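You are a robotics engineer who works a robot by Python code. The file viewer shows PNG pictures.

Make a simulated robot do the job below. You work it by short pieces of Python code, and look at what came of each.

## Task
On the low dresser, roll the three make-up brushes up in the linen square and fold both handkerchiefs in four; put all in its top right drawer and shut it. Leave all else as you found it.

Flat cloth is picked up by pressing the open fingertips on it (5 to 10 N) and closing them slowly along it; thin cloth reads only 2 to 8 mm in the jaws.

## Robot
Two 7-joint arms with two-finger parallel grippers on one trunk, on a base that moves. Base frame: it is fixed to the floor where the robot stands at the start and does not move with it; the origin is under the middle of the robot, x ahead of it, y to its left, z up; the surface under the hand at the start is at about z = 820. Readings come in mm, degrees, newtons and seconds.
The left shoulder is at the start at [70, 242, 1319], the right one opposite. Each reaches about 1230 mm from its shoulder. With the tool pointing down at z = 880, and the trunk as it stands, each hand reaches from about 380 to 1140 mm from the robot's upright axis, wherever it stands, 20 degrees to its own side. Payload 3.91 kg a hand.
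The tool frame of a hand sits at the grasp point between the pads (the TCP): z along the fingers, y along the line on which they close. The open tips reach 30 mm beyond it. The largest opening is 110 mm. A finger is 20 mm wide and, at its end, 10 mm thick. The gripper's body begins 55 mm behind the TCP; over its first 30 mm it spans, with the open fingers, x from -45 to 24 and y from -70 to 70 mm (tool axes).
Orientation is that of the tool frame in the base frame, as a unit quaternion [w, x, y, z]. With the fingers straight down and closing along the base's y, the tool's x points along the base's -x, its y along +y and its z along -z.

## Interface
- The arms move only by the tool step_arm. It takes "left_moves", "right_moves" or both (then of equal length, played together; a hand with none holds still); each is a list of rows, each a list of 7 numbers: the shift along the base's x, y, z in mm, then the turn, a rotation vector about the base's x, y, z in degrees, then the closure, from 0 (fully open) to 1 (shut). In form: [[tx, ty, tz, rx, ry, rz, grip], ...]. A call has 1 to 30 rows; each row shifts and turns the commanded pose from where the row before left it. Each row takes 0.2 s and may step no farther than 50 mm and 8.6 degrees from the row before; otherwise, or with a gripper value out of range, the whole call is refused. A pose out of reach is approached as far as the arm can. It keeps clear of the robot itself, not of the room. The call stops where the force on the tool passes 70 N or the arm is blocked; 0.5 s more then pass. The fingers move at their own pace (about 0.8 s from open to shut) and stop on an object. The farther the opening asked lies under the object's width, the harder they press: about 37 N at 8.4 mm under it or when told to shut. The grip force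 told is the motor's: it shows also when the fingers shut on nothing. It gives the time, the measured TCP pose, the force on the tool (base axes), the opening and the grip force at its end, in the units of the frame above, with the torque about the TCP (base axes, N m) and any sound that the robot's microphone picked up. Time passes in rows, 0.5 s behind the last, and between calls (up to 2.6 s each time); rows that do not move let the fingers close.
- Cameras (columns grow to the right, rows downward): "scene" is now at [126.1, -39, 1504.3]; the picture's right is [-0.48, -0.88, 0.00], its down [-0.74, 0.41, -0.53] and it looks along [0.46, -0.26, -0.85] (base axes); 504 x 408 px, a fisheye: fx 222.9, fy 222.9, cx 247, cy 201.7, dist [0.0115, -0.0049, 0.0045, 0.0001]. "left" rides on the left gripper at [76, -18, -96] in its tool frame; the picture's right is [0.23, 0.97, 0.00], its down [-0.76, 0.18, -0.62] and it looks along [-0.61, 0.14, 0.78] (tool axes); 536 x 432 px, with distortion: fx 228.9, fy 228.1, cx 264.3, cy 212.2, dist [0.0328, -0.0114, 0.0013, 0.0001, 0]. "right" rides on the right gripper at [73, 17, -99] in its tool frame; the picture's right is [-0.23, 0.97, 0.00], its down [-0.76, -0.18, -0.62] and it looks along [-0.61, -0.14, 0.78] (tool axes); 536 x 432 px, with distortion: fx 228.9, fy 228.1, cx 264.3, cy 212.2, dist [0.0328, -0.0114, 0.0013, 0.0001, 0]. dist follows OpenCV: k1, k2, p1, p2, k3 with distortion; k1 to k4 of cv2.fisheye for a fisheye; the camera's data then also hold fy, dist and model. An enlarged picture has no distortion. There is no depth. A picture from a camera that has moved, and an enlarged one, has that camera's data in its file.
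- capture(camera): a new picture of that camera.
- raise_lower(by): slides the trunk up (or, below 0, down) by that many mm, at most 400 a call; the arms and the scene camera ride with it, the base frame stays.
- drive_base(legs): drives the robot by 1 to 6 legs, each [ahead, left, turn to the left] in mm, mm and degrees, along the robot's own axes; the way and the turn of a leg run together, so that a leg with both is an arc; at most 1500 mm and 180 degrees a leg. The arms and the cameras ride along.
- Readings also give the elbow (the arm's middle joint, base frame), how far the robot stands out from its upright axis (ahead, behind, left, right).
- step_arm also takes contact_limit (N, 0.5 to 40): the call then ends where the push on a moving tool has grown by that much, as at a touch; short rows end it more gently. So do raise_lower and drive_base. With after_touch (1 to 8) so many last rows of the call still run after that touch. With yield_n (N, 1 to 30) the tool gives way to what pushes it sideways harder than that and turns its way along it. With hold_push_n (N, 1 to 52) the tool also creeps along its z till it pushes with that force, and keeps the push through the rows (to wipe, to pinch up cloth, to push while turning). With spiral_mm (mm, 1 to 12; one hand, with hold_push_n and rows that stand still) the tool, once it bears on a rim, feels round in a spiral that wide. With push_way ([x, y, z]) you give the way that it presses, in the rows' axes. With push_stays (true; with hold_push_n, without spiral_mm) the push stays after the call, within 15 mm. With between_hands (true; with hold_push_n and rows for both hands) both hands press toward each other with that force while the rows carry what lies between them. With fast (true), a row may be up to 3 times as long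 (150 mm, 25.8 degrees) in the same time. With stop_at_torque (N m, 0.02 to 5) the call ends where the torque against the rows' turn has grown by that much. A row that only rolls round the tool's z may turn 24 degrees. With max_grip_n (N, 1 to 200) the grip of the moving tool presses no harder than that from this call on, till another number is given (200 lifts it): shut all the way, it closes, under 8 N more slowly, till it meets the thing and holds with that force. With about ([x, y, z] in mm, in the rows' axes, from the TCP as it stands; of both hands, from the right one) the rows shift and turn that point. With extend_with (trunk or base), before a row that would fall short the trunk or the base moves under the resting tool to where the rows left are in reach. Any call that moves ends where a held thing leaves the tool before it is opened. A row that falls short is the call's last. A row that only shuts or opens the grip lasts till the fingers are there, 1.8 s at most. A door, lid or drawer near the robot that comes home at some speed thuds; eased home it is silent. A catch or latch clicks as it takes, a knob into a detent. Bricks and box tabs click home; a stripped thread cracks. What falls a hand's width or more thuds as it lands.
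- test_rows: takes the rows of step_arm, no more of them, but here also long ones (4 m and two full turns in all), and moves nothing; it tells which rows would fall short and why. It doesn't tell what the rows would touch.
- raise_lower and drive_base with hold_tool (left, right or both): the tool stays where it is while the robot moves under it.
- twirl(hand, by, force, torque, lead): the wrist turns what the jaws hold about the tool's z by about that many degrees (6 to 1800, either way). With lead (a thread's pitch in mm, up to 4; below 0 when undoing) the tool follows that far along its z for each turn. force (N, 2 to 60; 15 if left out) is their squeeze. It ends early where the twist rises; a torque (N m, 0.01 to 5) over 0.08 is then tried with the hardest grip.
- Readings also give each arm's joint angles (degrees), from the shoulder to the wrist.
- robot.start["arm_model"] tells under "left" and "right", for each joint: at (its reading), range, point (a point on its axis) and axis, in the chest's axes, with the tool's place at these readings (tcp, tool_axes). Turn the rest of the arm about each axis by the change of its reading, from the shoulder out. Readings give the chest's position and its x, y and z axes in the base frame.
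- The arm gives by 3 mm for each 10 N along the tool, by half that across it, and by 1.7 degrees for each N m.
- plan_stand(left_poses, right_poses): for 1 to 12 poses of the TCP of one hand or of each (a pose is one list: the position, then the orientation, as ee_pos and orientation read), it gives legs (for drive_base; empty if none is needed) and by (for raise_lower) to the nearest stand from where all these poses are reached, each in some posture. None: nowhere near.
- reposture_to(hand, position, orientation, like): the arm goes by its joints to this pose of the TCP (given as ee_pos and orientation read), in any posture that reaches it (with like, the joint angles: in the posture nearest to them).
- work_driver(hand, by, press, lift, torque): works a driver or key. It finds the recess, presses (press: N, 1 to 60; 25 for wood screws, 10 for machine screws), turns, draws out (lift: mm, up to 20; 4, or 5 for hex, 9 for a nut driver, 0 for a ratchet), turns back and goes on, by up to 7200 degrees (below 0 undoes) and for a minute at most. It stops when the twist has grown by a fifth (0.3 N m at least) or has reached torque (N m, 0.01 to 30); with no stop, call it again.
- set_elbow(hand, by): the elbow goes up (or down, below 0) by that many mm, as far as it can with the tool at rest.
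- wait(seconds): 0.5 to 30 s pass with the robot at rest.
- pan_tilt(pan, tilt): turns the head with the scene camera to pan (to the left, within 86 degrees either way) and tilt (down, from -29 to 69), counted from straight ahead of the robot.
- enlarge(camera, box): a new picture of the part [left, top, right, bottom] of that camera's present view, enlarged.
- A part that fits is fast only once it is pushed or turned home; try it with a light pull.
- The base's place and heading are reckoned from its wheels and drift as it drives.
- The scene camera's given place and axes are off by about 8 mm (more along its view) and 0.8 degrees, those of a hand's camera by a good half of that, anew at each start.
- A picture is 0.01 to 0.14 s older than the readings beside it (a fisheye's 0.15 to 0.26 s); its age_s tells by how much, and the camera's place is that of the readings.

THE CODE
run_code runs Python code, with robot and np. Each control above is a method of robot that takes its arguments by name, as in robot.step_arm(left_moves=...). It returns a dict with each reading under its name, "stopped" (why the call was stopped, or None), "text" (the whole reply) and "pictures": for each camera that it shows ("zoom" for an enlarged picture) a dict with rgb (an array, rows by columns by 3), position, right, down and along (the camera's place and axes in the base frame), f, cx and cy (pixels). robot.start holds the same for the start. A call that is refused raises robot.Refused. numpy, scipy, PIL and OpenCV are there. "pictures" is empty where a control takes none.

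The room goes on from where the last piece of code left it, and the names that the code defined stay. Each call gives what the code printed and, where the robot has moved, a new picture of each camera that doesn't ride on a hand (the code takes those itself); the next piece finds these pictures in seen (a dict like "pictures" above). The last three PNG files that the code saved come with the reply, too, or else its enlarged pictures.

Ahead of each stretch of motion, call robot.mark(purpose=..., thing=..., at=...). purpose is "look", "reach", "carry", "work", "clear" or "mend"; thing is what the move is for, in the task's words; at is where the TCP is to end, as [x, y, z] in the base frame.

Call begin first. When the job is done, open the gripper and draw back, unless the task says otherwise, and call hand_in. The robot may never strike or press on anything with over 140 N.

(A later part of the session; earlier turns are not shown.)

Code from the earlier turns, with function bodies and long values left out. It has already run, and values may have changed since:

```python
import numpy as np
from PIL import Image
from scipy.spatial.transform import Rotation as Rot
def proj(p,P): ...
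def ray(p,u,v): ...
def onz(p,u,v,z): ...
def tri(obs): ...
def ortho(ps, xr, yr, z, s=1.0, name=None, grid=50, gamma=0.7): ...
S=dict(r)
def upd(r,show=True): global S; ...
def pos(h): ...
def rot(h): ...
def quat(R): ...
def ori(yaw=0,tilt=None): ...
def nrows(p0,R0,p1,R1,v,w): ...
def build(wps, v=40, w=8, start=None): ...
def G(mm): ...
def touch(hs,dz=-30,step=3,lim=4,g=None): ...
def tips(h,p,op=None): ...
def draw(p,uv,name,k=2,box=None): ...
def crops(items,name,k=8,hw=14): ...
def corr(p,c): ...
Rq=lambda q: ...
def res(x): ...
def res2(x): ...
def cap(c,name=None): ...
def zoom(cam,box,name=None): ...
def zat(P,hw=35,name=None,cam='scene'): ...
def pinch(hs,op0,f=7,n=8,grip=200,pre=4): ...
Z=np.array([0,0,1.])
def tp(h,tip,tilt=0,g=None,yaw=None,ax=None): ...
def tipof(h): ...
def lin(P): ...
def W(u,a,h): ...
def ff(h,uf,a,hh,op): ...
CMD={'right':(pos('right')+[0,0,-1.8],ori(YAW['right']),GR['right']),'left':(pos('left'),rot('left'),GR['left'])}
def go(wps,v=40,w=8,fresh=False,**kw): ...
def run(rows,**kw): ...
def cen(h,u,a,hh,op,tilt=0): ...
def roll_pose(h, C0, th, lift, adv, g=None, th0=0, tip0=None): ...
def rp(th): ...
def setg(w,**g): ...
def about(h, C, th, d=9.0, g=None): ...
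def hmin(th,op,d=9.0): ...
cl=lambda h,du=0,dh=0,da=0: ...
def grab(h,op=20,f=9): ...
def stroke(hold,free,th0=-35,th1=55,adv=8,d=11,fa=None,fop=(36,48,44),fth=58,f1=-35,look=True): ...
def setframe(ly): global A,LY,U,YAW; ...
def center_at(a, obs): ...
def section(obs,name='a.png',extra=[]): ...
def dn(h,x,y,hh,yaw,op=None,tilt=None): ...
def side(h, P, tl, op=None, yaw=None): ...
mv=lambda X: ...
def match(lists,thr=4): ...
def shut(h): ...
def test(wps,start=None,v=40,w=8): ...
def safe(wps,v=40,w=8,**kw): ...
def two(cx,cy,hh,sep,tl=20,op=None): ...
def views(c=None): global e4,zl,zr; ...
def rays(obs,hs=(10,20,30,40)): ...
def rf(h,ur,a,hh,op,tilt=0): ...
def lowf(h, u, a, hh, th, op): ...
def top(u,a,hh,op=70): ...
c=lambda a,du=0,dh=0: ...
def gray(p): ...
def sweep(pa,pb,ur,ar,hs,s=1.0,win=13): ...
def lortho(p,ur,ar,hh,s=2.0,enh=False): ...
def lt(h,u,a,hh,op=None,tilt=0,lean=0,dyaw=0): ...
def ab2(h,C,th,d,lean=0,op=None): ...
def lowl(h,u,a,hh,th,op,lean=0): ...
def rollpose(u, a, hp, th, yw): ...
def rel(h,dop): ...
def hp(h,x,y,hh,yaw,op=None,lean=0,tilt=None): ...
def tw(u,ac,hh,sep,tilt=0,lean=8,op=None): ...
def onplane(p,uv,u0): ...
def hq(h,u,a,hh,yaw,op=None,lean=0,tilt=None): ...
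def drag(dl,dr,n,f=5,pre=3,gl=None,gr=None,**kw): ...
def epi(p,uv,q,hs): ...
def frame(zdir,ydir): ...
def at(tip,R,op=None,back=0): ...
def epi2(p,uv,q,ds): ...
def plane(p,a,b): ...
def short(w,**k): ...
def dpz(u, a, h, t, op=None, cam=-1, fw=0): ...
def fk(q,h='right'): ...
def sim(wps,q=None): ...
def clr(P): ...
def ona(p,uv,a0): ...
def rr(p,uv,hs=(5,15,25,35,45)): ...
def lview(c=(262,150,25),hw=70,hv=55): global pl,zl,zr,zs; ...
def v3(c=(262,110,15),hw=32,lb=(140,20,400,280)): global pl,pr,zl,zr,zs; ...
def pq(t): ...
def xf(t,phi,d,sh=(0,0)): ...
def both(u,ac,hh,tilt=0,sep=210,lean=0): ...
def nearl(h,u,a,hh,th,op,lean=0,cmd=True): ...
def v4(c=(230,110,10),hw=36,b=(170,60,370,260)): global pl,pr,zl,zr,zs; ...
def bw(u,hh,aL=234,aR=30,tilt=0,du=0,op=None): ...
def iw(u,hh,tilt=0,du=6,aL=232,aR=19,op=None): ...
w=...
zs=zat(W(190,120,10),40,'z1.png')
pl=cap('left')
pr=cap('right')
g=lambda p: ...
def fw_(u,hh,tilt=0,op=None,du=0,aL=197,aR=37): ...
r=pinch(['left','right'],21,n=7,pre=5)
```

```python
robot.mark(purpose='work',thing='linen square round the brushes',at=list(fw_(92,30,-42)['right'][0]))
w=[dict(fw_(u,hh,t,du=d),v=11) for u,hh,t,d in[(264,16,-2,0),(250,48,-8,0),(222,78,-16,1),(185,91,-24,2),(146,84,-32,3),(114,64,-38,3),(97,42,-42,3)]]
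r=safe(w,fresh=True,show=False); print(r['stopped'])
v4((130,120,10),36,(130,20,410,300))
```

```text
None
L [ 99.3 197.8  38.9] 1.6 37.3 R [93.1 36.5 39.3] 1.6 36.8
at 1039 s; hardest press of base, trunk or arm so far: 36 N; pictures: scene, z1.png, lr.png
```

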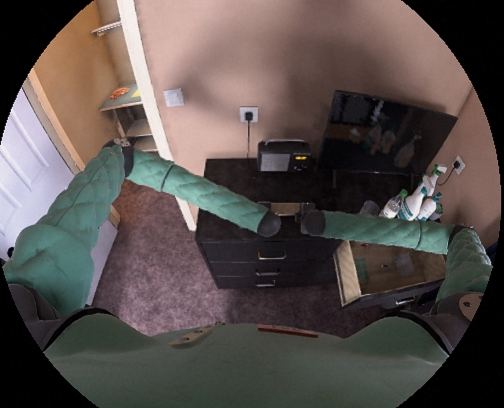

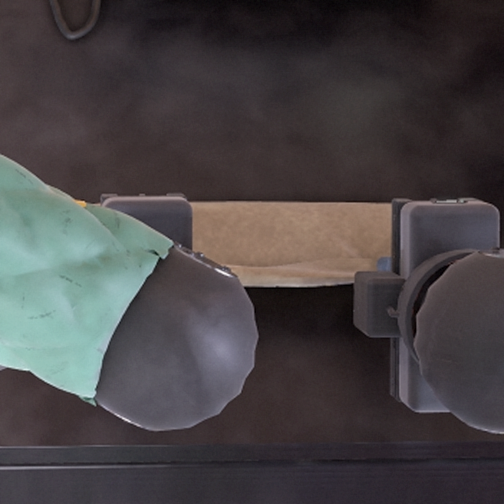

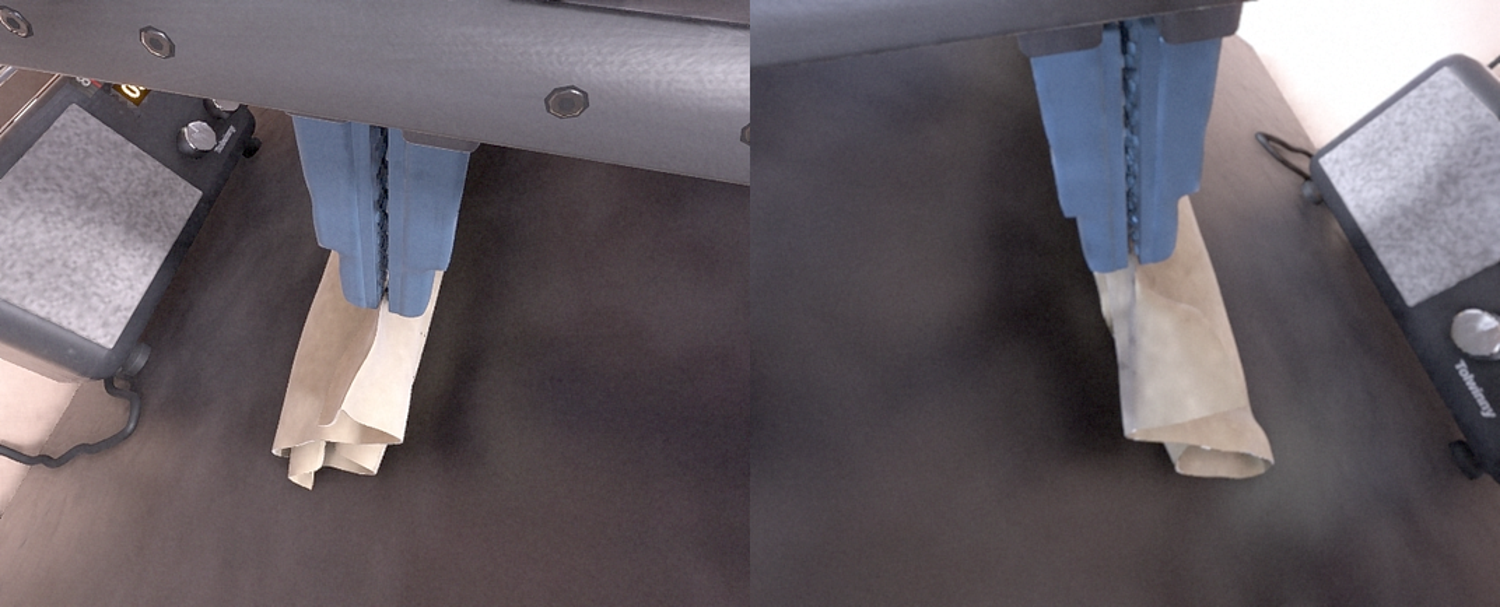

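```python
w=[dict(fw_(88,26,-47,du=3),v=7),dict(fw_(88,14,-50,du=3),v=6)]
r=safe(w,show=False,fresh=True); print(r['stopped'],lin(tipof('left')),lin(tipof('right')))
robot.mark(purpose='clear',thing='linen square',at=list(fw_(60,60,-30)['right'][0]))
w=[dict(fw_(86,17,-50,16,du=3),n=3),dict(fw_(62,18,-48,18,du=3),v=6),dict(fw_(45,32,-42,30,du=3,aL=205,aR=28),v=10),{'left':lt('left',75,245,66,84,-18,10),'right':lt('right',70,-8,66,84,-18,10),'v':22}]
r=safe(w,show=False); print(r['stopped'])
v4((120,120,10),34,(110,0,430,280))
```

```text
None [ 90.9 196.5  13.7] [85.  36.6 13.4]
None
L [ 74.8 245.1  65.8] 83.9 0.0 R [70.2 -7.2 65.7] 83.9 0.0
at 1044 s; hardest press of base, trunk or arm so far: 36 N; pictures: scene, z1.png, lr.png
```

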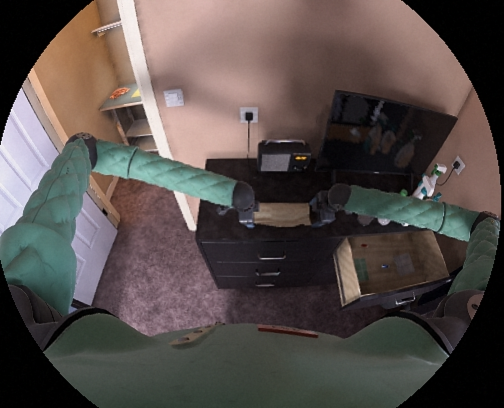

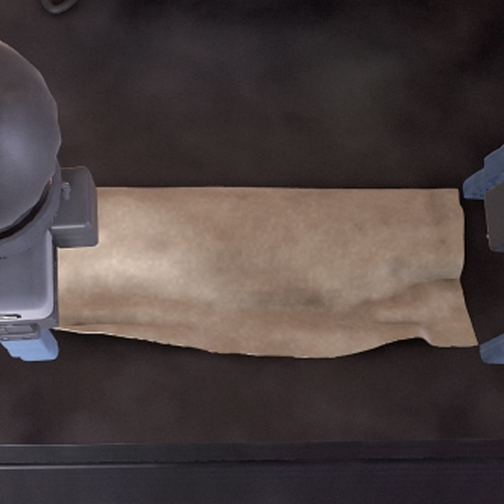

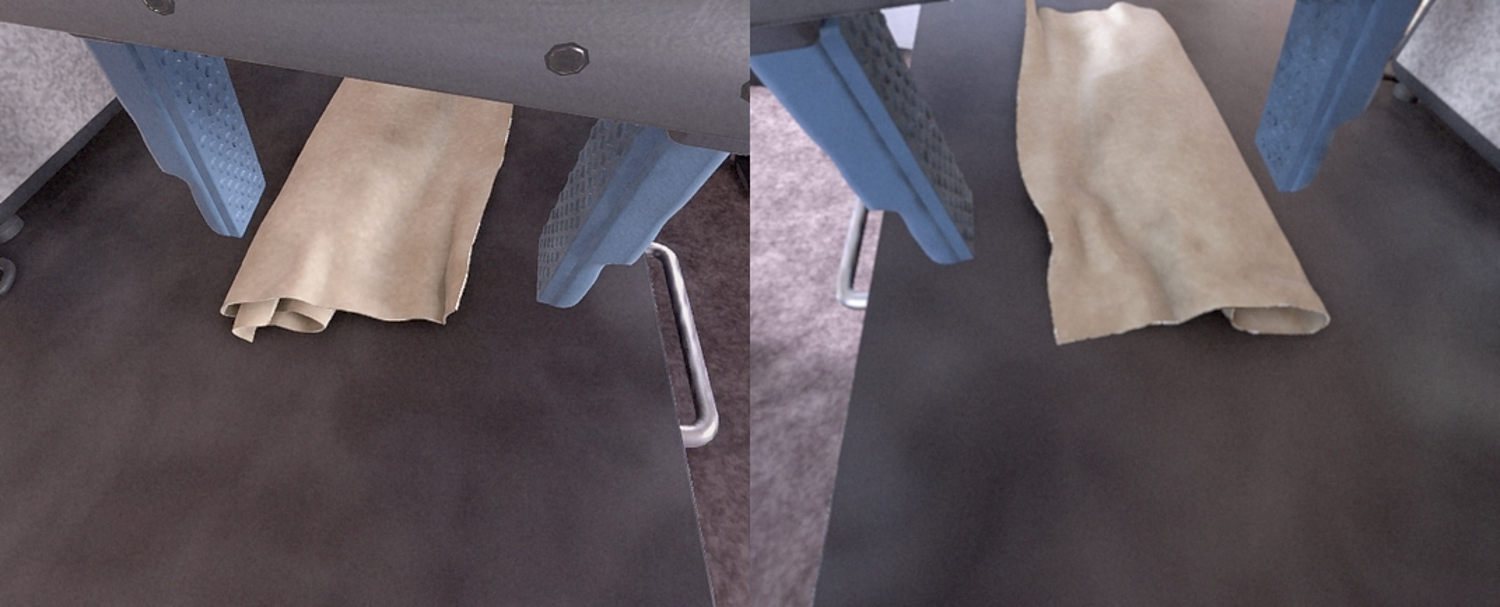

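```python
Image.fromarray(np.hstack([lortho(pl,(30,200),(130,280),8,s=4.5,enh=True),lortho(pr,(30,200),(-50,110),8,s=4.5,enh=True)])).save('o.png')
u,v=proj(pl,W(125,238,10)); zl=zoom('left',[u-55,v-40,u+55,v+40]); u,v=proj(pr,W(125,-12,10)); zr=zoom('right',[u-55,max(0,v-40),u+55,v+40])
g=lambda p:(255*(p['rgb']/255.)**0.6).astype(np.uint8)[::-1,::-1]
Image.fromarray(np.hstack([g(zl),g(zr)])).resize((1500,607),Image.BICUBIC).save('lr.png')
Image.fromarray(lortho(zs,(30,200),(-50,270),12,s=3.2,enh=True)).save('o2.png')
print(lin(pl['position']),lin(pr['position']),lin(S['right_elbow']),S['right_joint angles'],S['left_joint angles'])
```

```text
[ 23.7 334.2 172.3] [  23.4 -101.9  160.4] [-268.7 -434.4  446. ] [55.5, 61.6, -89.4, 118.4, 46.9, -55.2, -25.2] [78.2, 29.1, -116.3, 113.7, 43.4, -58.6, 12.4]
at 1044 s; hardest press of base, trunk or arm so far: 36 N; pictures: o.png, lr.png, o2.png
```

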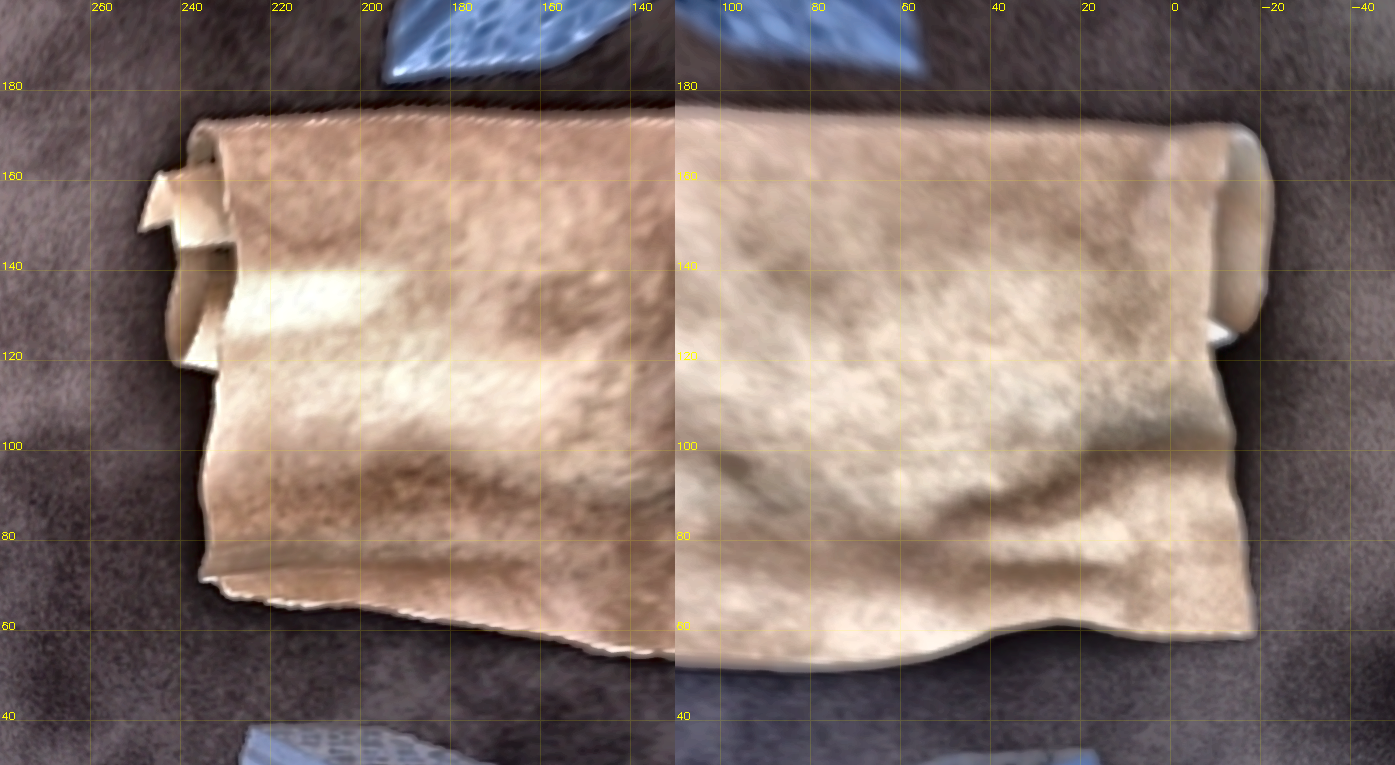

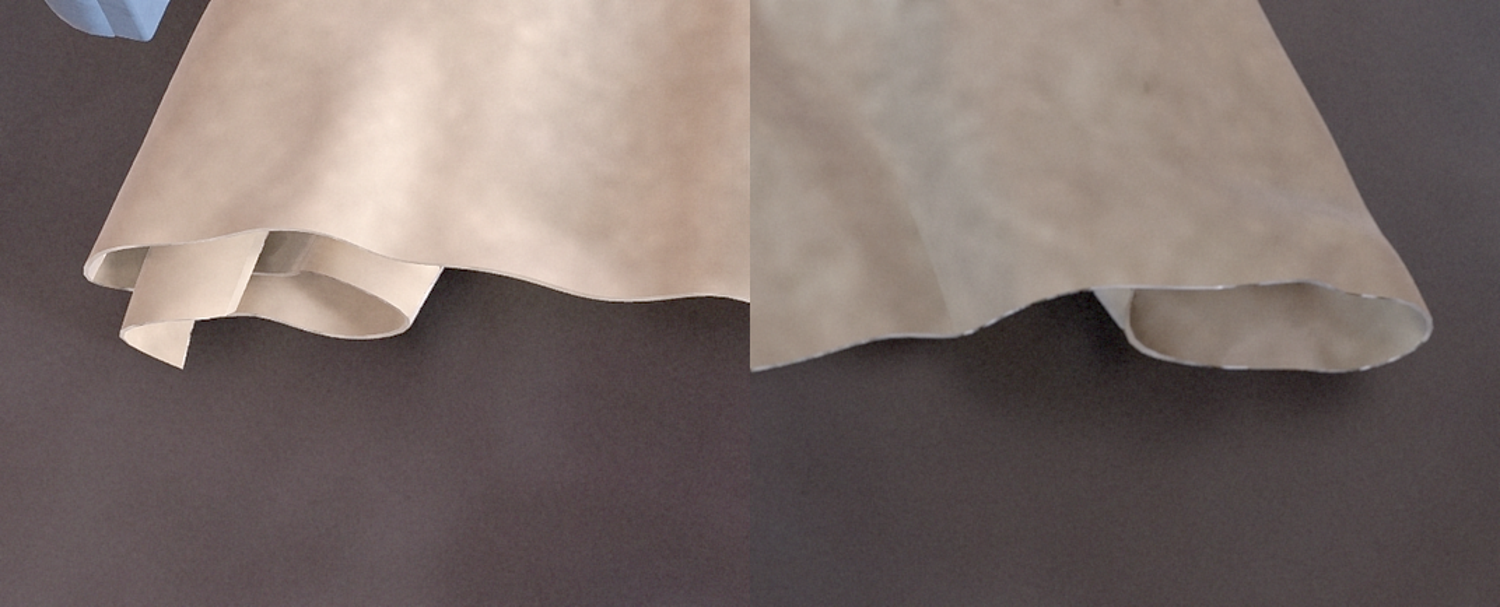

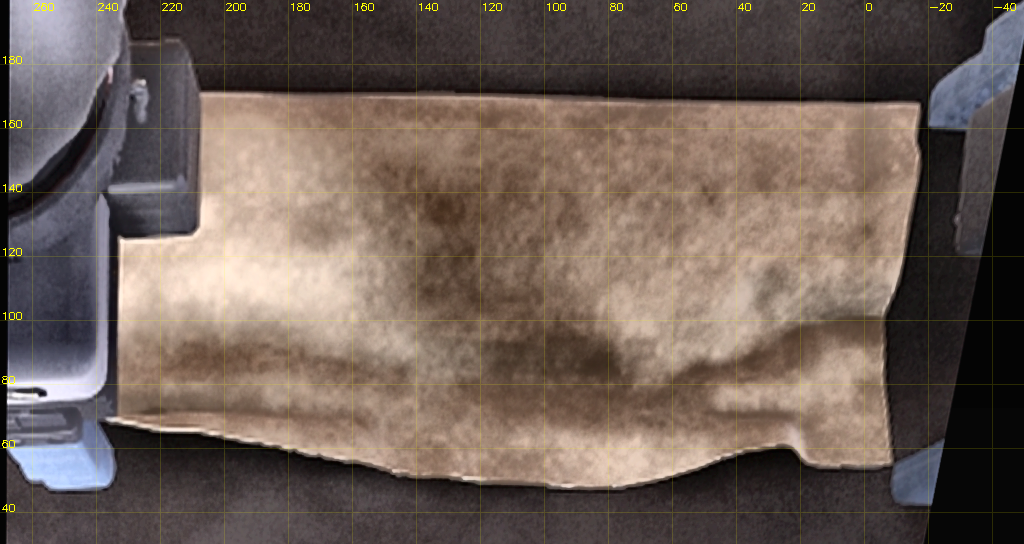

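```python
def ew_(u,hh,op=None,tilt=0,ac=116,sep=224,du=1): return {'left':lt('left',u+du,ac+sep/2,hh,op,tilt,0),'right':lt('right',u-du,ac-sep/2,hh,op,tilt,0)}
robot.mark(purpose='reach',thing='linen roll with the brushes',at=list(ew_(140,3)['right'][0]))
w=[dict(ew_(138,42,68),v=22),dict(ew_(141,22,66),v=10),dict(ew_(141,8,66),v=7)]
r=safe(w,show=False,fresh=True)
r=go([ew_(141,3,66)],v=3,contact_limit=3,show=False,fresh=True); print(r['stopped'])
v4((130,116,10),34,(130,20,410,300))
```

```text
None
L [141.7 228.3   2.6] 64.7 0.0 R [139.8   4.1   2.7] 67.9 0.2
at 1047 s; hardest press of base, trunk or arm so far: 36 N; pictures: scene, z1.png, lr.png
```

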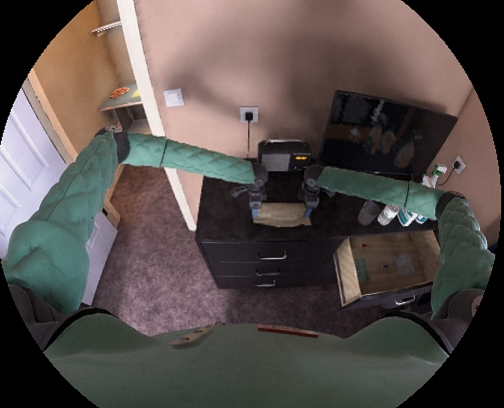

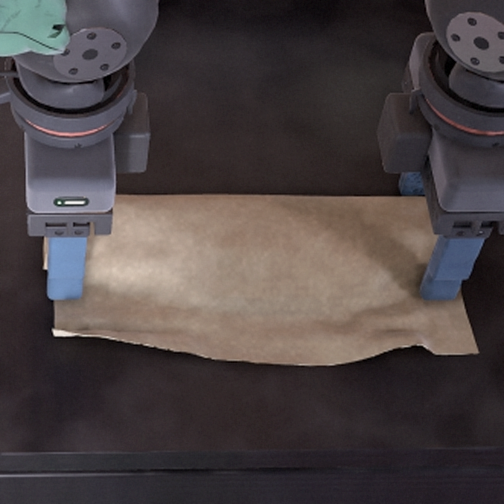

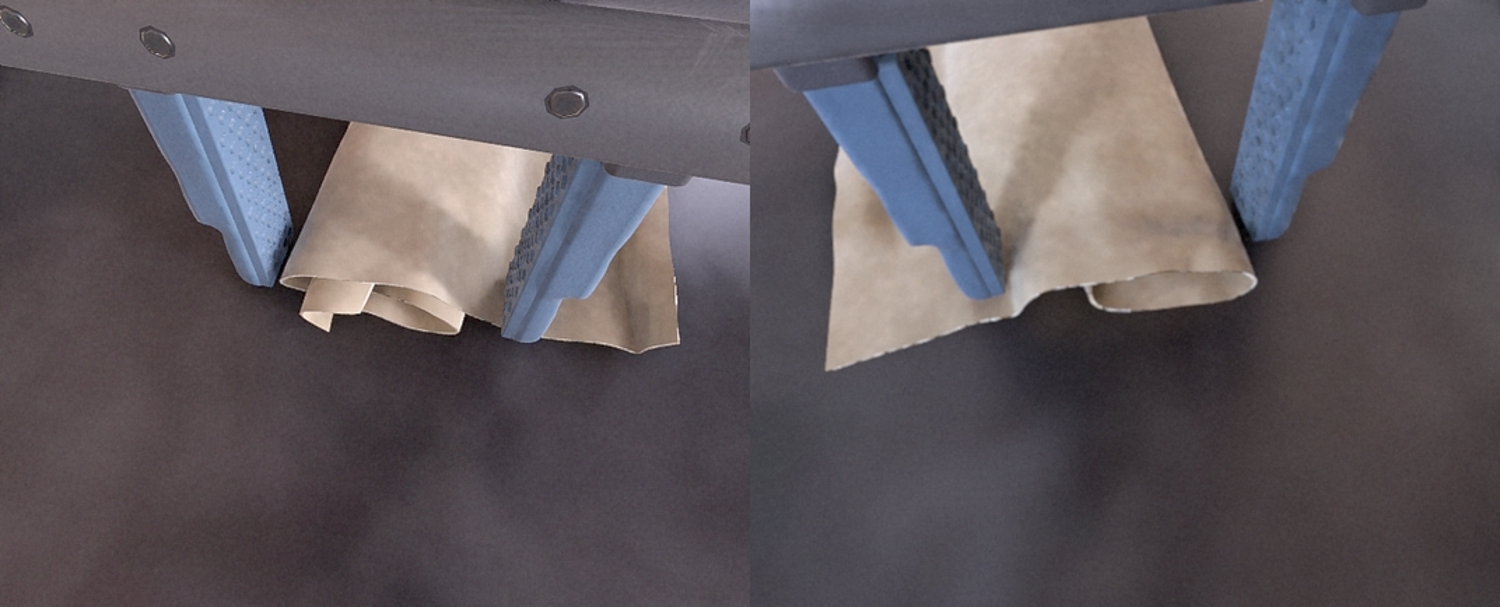

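```python
r=go([dict(ew_(140,3,30,sep=221,du=1),n=6),dict(ew_(139,3,0,sep=218,du=2),n=6),{'left':(None,None,1),'right':(None,None,1),'n':2}],max_grip_n=200,show=False); print(r['stopped'])
v4((130,116,10),34,(130,20,410,300))
```

```text
None
L [140.5 225.8   2.9] 8.2 10.2 R [137.5   6.6   2.5] 7.4 13.8
at 1057 s; hardest press of base, trunk or arm so far: 36 N; pictures: scene, z1.png, lr.png
```

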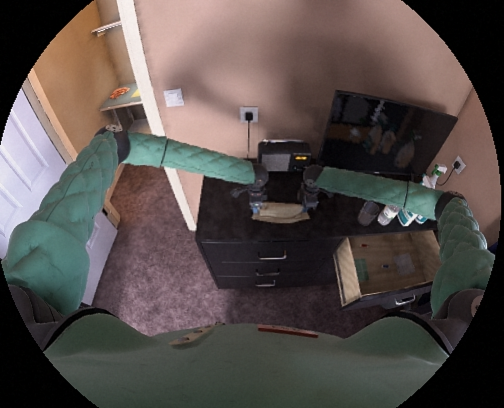

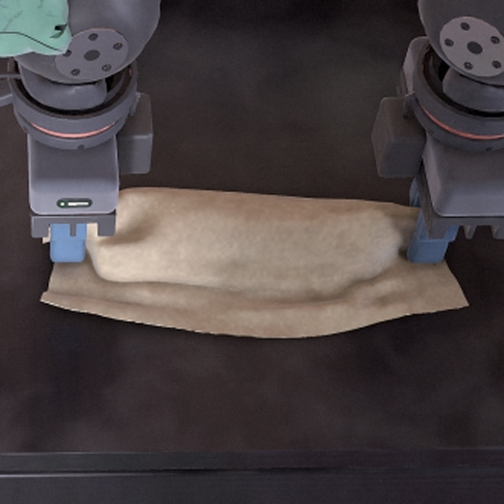

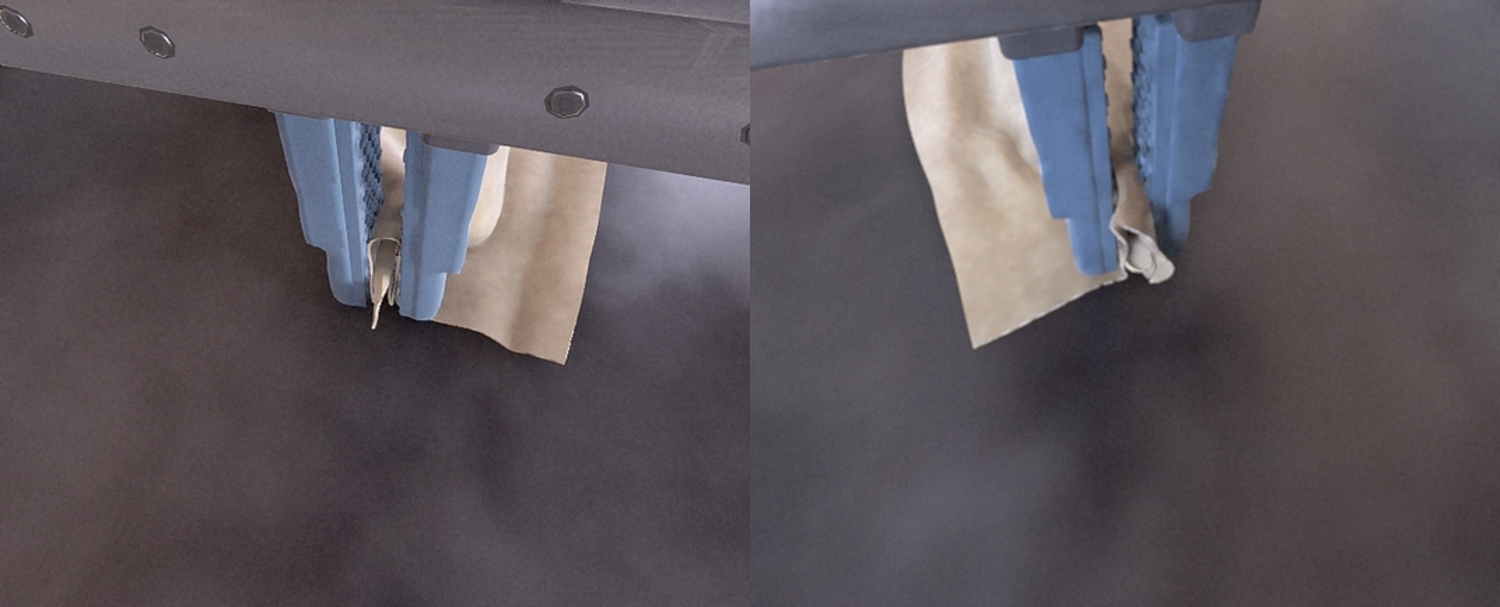

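```python
def ew_(u,hh,op=None,tilt=0,ac=116,sep=218,du=2): return {'left':lt('left',u+du,ac+sep/2,hh,op,tilt,0),'right':lt('right',u-du,ac-sep/2,hh,op,tilt,0)}
robot.mark(purpose='carry',thing='linen roll with the brushes',at=list(ew_(125,75)['right'][0]))
r=safe([dict(ew_(138,20),v=6),dict(ew_(125,75),v=12)],show=False); print(r['stopped'],S['left_force'],S['right_force'])
v4((125,116,55),34,(130,20,410,300))
```

```text
None [-0.2, 0.0, -0.9] [0.3, -0.9, 0.5]
L [126.4 226.2  75.2] 8.2 10.3 R [123.1   7.   75.2] 7.4 13.4
at 1059 s; hardest press of base, trunk or arm so far: 36 N; pictures: scene, z1.png, lr.png
```

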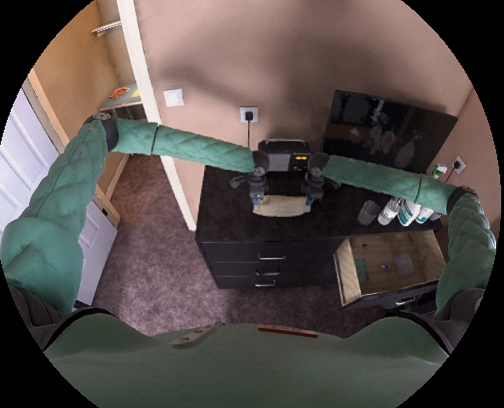

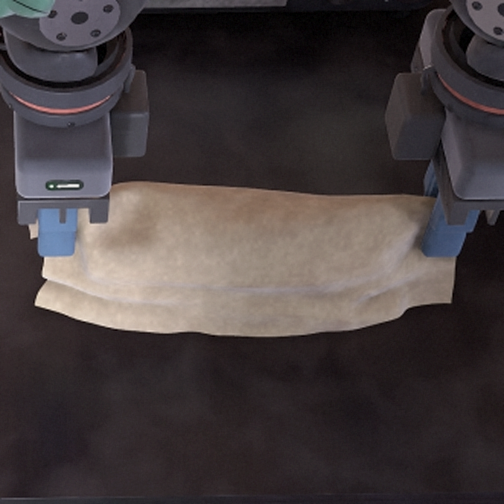

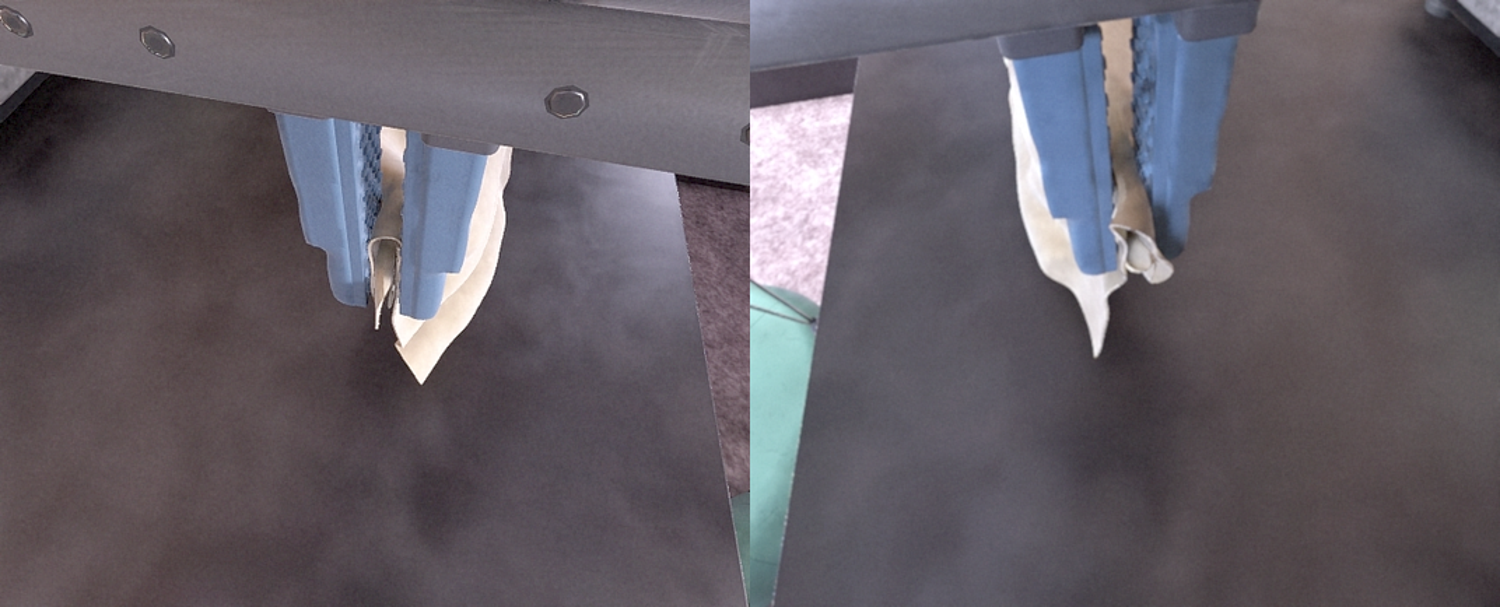

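```python
hold=ew_(70,105,ac=-20)
print(short([hold]))
path=[hold,ew_(-90,95,ac=-130),ew_(-135,60,ac=-468),ew_(-140,-170,None,4,-468),ew_(-200,-236,None,14,-468)]
for phi,d in [(35,0),(40,0),(45,0),(35,100),(40,100),(45,100),(40,200)]:
    ws=[hold]+[{h:xf(hold[h],phi/2,0) for h in hold}]+[{h:xf(x[h],phi,d) for h in x} for x in path]
    rows=build(ws,1e4,90); t=robot.test_rows(left_moves=rows['left'],right_moves=rows['right'])['text']; print(phi,d,t[:300])
```

```text
every row is in reach
35 0 every row is in reach
40 0 every row is in reach
45 0 every row is in reach
35 100 every row is in reach
40 100 every row is in reach
45 100 every row is in reach
40 200 every row is in reach
at 1059 s; hardest press of base, trunk or arm so far: 36 N; pictures: scene
```

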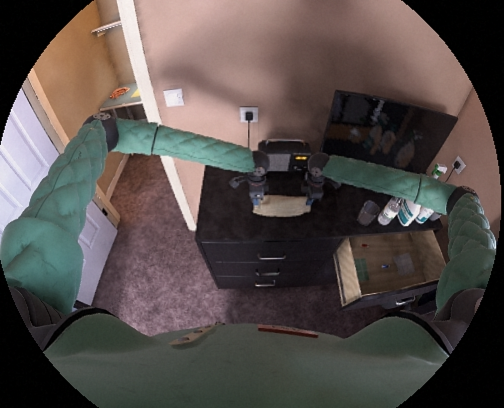

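```python
def fk2(q,h,phi=0,d=0):
    P,R,ax=fk(q,h); c=np.array([*S['robot x, y, heading'][:2],0.]); Rz=Rot.from_euler('z',-phi,degrees=True)
    return [c+Rz.apply(p-c)-Z*d for p in P],Rz*R,[Rz.apply(a) for a in ax]
def boxd(x,lo,hi): return np.linalg.norm(np.maximum(np.maximum(np.array(lo)-x,x-np.array(hi)),0))
OB={'front':((-282,-800,-260),(-257,-180,-22)),'lwall':((-260,-202,-260),(0,-187,-50)),'top':((0,-800,-800),(480,490,0)),'glass':((43,-313,0),(115,-241,100)),'bottles':((10,-800,0),(200,-365,245))}
def clr2(P):
    pts=[lin(P[5]+(P[3]-P[5])*k) for k in np.linspace(0,1,40)]+[lin(P[3]+(P[1]-P[3])*k) for k in np.linspace(0,1,10)]
    return {n:int(min(boxd(x,*b) for x in pts)) for n,b in OB.items()}
def sim2(h,wps,q=None,phi=0,d=0,phi0=None):
    q=np.array(S[h+'_joint angles'] if q is None else q,float); rg=np.array(robot.start['arm_model'][h]['range'])
    f0=phi if phi0 is None else phi0
    P,R,ax=fk2(q,h,f0,d if phi0 is None else 0); p=P[7].copy()
    for x in wps:
        pt,Rt,_=x[h]; p0=p.copy(); R0=R; dr=(Rt*R0.inv()).as_rotvec()
        for k in np.linspace(0,1,16)[1:]:
            pk=p0+(pt-p0)*k; Rk=Rot.from_rotvec(dr*k)*R0; f=f0+(phi-f0)*k
            for it in range(3):
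                P,Rc,ax=fk2(q,h,f,d); J=np.array([np.r_[np.cross(ax[i],P[7]-P[i])/300,ax[i]] for i in range(7)]).T
                e=np.r_[(pk-P[7])/300,(Rk*Rc.inv()).as_rotvec()]; q=np.clip(q+np.degrees(np.linalg.pinv(J)@e),rg[:,0],rg[:,1])
        f0=phi; p=pt.copy(); R=Rt; P,_,_=fk2(q,h,phi,d); print(h,q.round(0),'elbow',lin(P[3]).round(0),clr2(P))
    return q
for h in('left','right'):
    q=sim2(h,[hold]); q=sim2(h,path,q,phi=40,d=0,phi0=0)
```

```text
left [  82.    9. -112.   96.   79.  -68.    2.] elbow [ 49. 550. 518.] {'front': 548, 'lwall': 471, 'top': 325, 'glass': 399, 'bottles': 460}
left [  85.   56. -119.  119.   70.  -63.   19.] elbow [182. 515. 564.] {'front': 548, 'lwall': 471, 'top': 325, 'glass': 399, 'bottles': 460}
left [  81.   38. -116.  121.   66.  -68.   41.] elbow [184. 346. 519.] {'front': 409, 'lwall': 400, 'top': 327, 'glass': 334, 'bottles': 364}
left [  76.    5. -107.   77.   79.  -69.   28.] elbow [ 52.  68. 465.] {'front': 326, 'lwall': 365, 'top': 309, 'glass': 253, 'bottles': 143}
left [  59.   -4. -110.   50.   79.  -57.   13.] elbow [-49.  54. 322.] {'front': 152, 'lwall': 169, 'top': 132, 'glass': 147, 'bottles': 131}
left [  51.   -9. -105.   36.   87.  -55.   -2.] elbow [-122.   48.  269.] {'front': 112, 'lwall': 113, 'top': 142, 'glass': 180, 'bottles': 155}
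right [ 64.  66. -90. 111.  70. -72. -42.] elbow [-273. -454.  494.] {'front': 455, 'lwall': 385, 'top': 325, 'glass': 251, 'bottles': 194}
right [ 69.  15. -93.  87.  70. -81. -57.] elbow [-363. -367.  417.] {'front': 407, 'lwall': 385, 'top': 325, 'glass': 250, 'bottles': 209}
right [ 68.  35. -95. 104.  68. -78. -60.] elbow [-528. -454.  433.] {'front': 368, 'lwall': 366, 'top': 328, 'glass': 253, 'bottles': 176}
right [ 69.  43. -92.  74.  79. -70. -98.] elbow [-595. -475.  455.] {'front': 325, 'lwall': 499, 'top': 311, 'glass': 366, 'bottles': 151}
right [  57.   27.  -93.   44.   80.  -60. -110.] elbow [-497. -396.  334.] {'front': 136, 'lwall': 369, 'top': 135, 'glass': 313, 'bottles': 136}
right [  53.   22.  -96.   31.   80.  -63. -115.] elbow [-465. -354.  295.] {'front': 76, 'lwall': 324, 'top': 148, 'glass': 326, 'bottles': 160}
at 1059 s; hardest press of base, trunk or arm so far: 36 N; pictures: none, as the robot has not moved
```

```python
robot.mark(purpose='carry',thing='linen roll with the brushes',at=list(hold['right'][0]))
r=safe([dict(hold,v=20)],show=False); print(r['stopped'])
pre_scene=cap('scene'); pre_zd=zat(W(-100,-480,-200),45)
r=robot.drive_base(legs=[[0,0,-38]],hold_tool='both'); upd(r); CMD.update(left=None,right=None)
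print(r['text'][:700])
v4((70,-20,80),36,(130,20,410,300))
```

```text
None
t 1067.2 stopped: None
  left [609.6, 389.4, 955.5] [0.0, 0.731, 0.683, -0.004] F [0.0, 0.0, -0.5] open 8.2 gf 9.8
  right [589.8, 171.9, 955.7] [-0.001, -0.679, 0.734, -0.001] F [-0.6, -0.9, 0.3] open 7.4 gf 14.2
   ['hardest press of base, trunk or arm so far: 36 N', 'stops so far: 6']
t: 1067.2
left_ee_pos: [609.6, 389.4, 955.5]
left_orientation: [0.0, 0.731, 0.683, -0.004]
left_force: [0.0, 0.0, -0.5]
left_wrist_torque: [-0.01, 0.02, -0.01]
left_opening: 8.2
left_gripper_force: 9.8
left_joint angles: [85.7, 54.2, -118.6, 118.7, 70.4, -63.1, 19.3]
left_elbow: [740.0, 817.0, 1386.0]
right_ee_pos: [589.8, 171.9, 955.7]
right_orientation: [-0.001, -0.679, 0.734, -0.001]
right_force: [-0.6, -0.9, 0.3]
right_wrist_torque: [0.15, -0.08, 0.02]
right_opening: 7.4
right_gripper_force: 14.2
right_joint angles: [69.1, 18.2, -92.2, 90.1, 69.3, -81.3, -54.8]
right_elbow: [138.0, -42.0, 1240.0]
trunk travel left (down, up): [-874.0, 66.0]
robot x, y, heading: [-16.2, 618.2, -43.2]
stan
L [ 74.2  95.3 105.5] 8.2 9.8 R [  71.7 -122.9  105.7] 7.4 14.2
at 1067 s; hardest press of base, trunk or arm so far: 36 N; pictures: scene, z1.png, lr.png
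```

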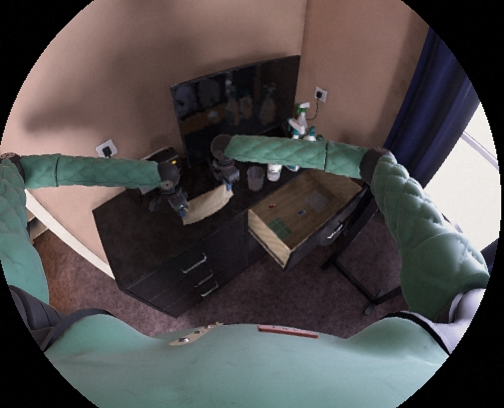

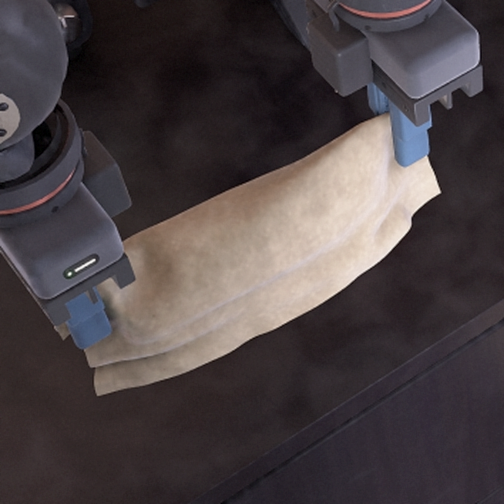

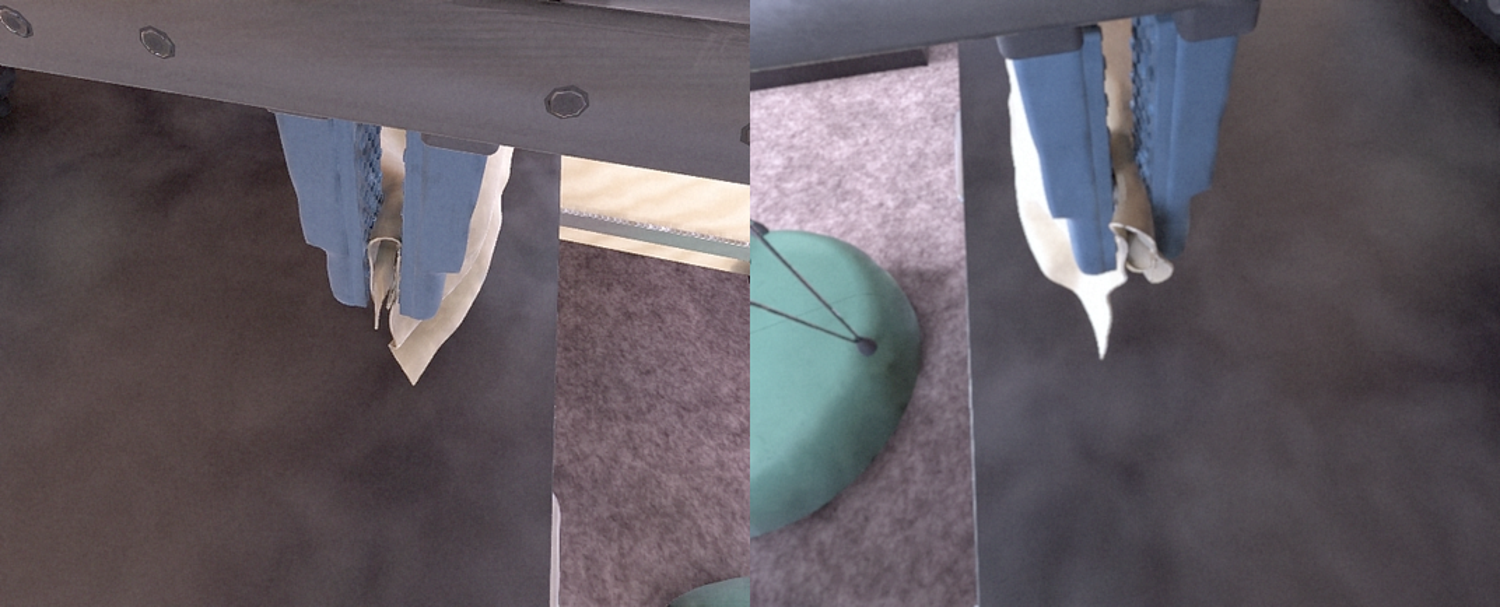

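```python
zd=zat(W(-110,-480,-170),62,'z1.png')
Image.fromarray(np.vstack([lortho(zd,(-300,100),(-820,-160),-236,s=1.7,enh=True)])).save('o.png')
Image.fromarray(np.vstack([lortho(zd,(-320,40),(-840,-140),-22,s=1.6,enh=True),lortho(pre_zd,(-320,40),(-840,-140),-22,s=1.6,enh=True)])).save('o2.png')
print(lin(zd['position']),S['head pan, tilt'])
```

```text
[-445.1  183.8  800.8] [-0.1, 52.1]
at 1067 s; hardest press of base, trunk or arm so far: 36 N; pictures: z1.png, o.png, o2.png
```

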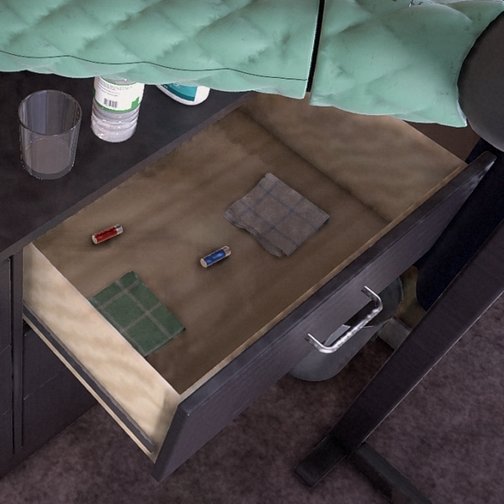

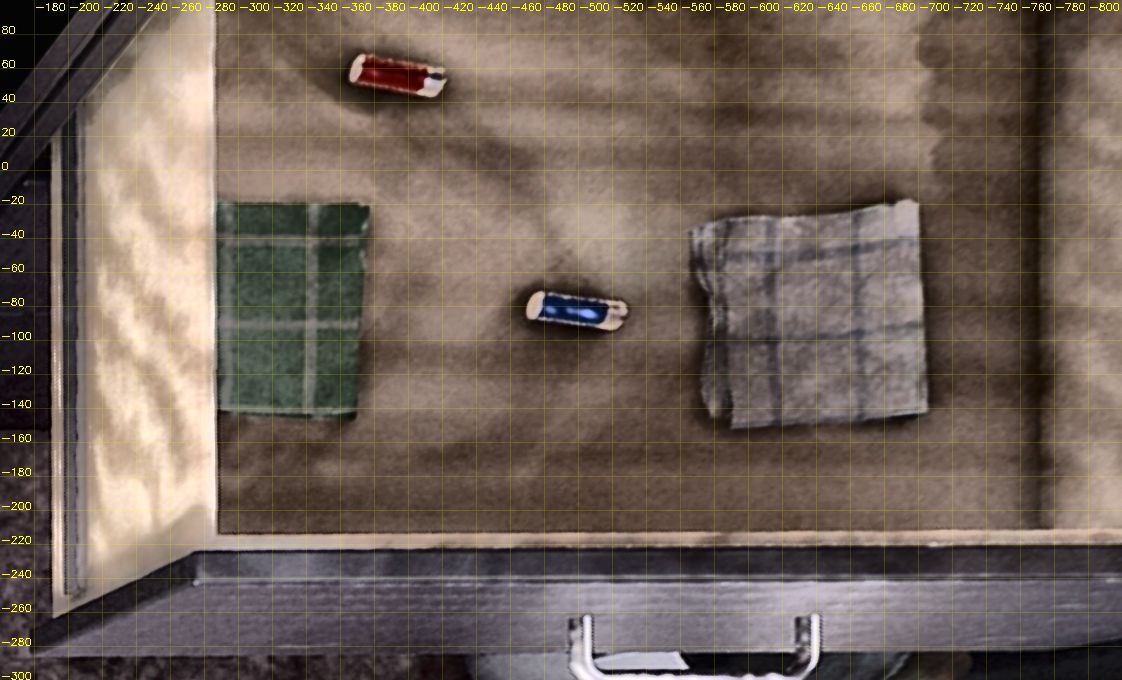

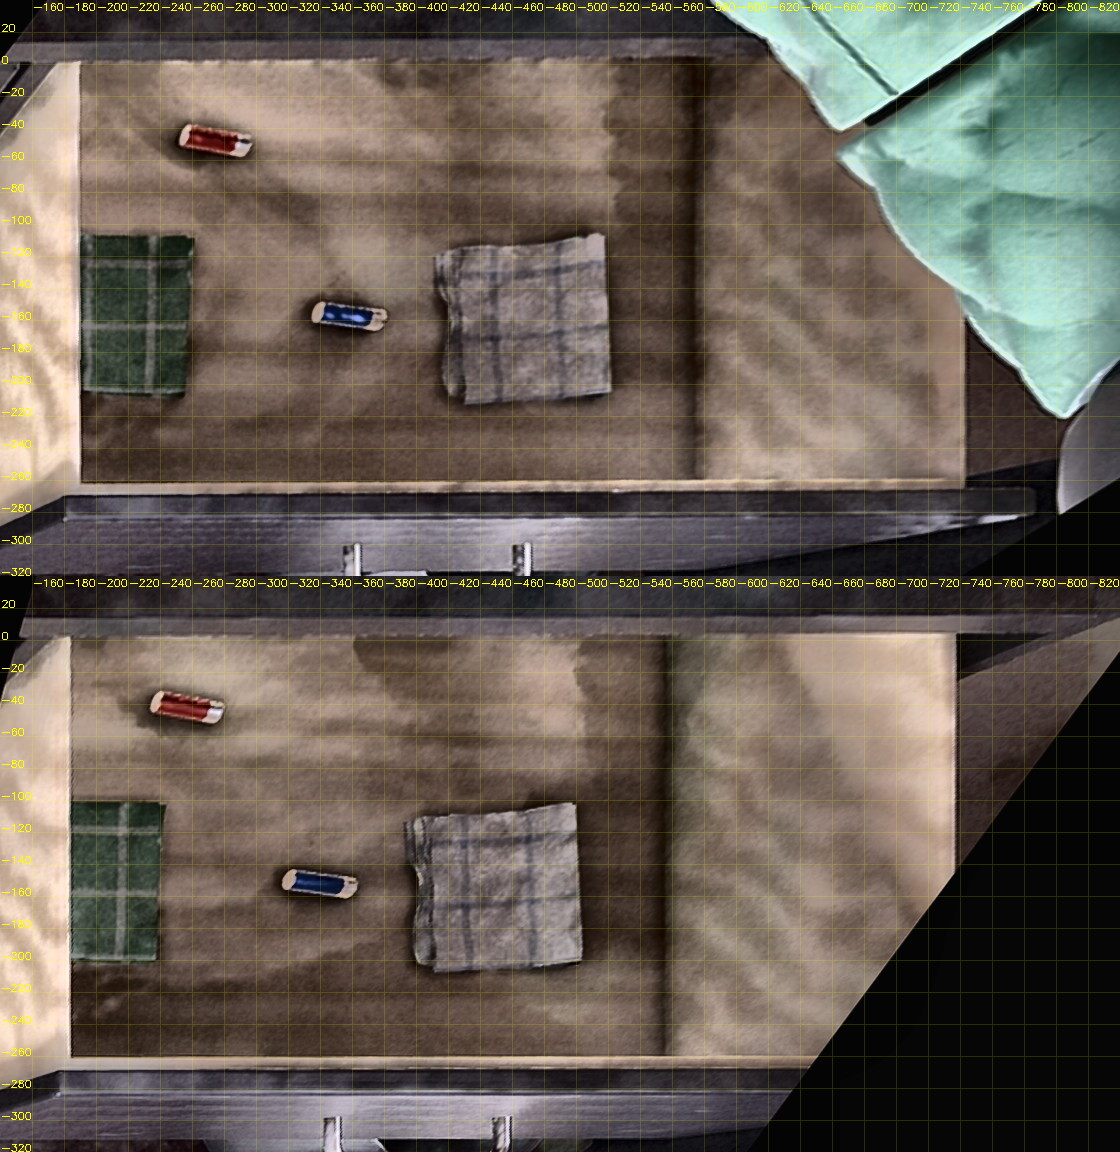

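```python
def ew_(u,hh,op=None,tilt=0,ac=-470,sep=218,du=1): return {'left':lt('left',u+du,ac+sep/2,hh,op,tilt,0),'right':lt('right',u-du,ac-sep/2,hh,op,tilt,0)}
robot.mark(purpose='carry',thing='linen roll with the brushes',at=list(ew_(-197,-237,None,16)['right'][0]))
w=[dict(ew_(-40,100,ac=-90),v=22),dict(ew_(-115,85,ac=-250),v=28),dict(ew_(-135,60,ac=-430),v=28),dict(ew_(-138,30),v=16)]
r=safe(w,fresh=True,show=False); print(r['stopped'],S['left_opening'],S['right_opening'])
for h in('left','right'): print(h,lin(tipof(h)),S[h+'_joint angles'],clr2(fk(S[h+'_joint angles'],h)[0]))
if not r['stopped']:
    r=robot.raise_lower(by=-100); upd(r,False); CMD.update(left=None,right=None); print(r['stopped'])
    w=[dict(ew_(-140,-170,None,3),v=18),dict(ew_(-141,-186,None,4),v=8)]
    for h in('left','right'): sim2(h,w+[ew_(-197,-237,None,16)])
v4((-140,-470,-90),40,(130,20,410,300))
```

```text
None 8.2 7.4
left [-139.  -361.4   29.7] [73.9, 1.5, -108.0, 75.1, 77.6, -68.2, 27.6] {'front': 300, 'lwall': 341, 'top': 292, 'glass': 242, 'bottles': 147}
right [-140.7 -579.5   29.8] [66.0, 46.3, -90.1, 75.6, 77.2, -68.7, -96.9] {'front': 300, 'lwall': 482, 'top': 295, 'glass': 357, 'bottles': 155}
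None
left [  66.   -2. -109.   63.   79.  -63.   19.] elbow [ -6.  66. 280.] {'front': 148, 'lwall': 163, 'top': 135, 'glass': 134, 'bottles': 133}
left [  65.   -2. -109.   60.   79.  -62.   17.] elbow [-14.  66. 269.] {'front': 143, 'lwall': 149, 'top': 127, 'glass': 133, 'bottles': 131}
left [  58.   -5. -105.   53.   87.  -60.    6.] elbow [-54.  70. 216.] {'front': 121, 'lwall': 99, 'top': 120, 'glass': 153, 'bottles': 144}
right [  62.   39.  -93.   62.   78.  -64. -102.] elbow [-548. -452.  294.] {'front': 126, 'lwall': 380, 'top': 138, 'glass': 316, 'bottles': 139}
right [  61.   38.  -93.   60.   78.  -64. -103.] elbow [-538. -446.  286.] {'front': 115, 'lwall': 372, 'top': 130, 'glass': 315, 'bottles': 136}
right [  59.   34.  -97.   53.   78.  -71. -104.] elbow [-518. -429.  263.] {'front': 69, 'lwall': 347, 'top': 137, 'glass': 322, 'bottles': 149}
L [-138.5 -361.4  -69.2] 8.2 10.0 R [-140.9 -579.5  -68.8] 7.4 13.8
at 1075 s; hardest press of base, trunk or arm so far: 36 N; pictures: scene, z1.png, lr.png
```

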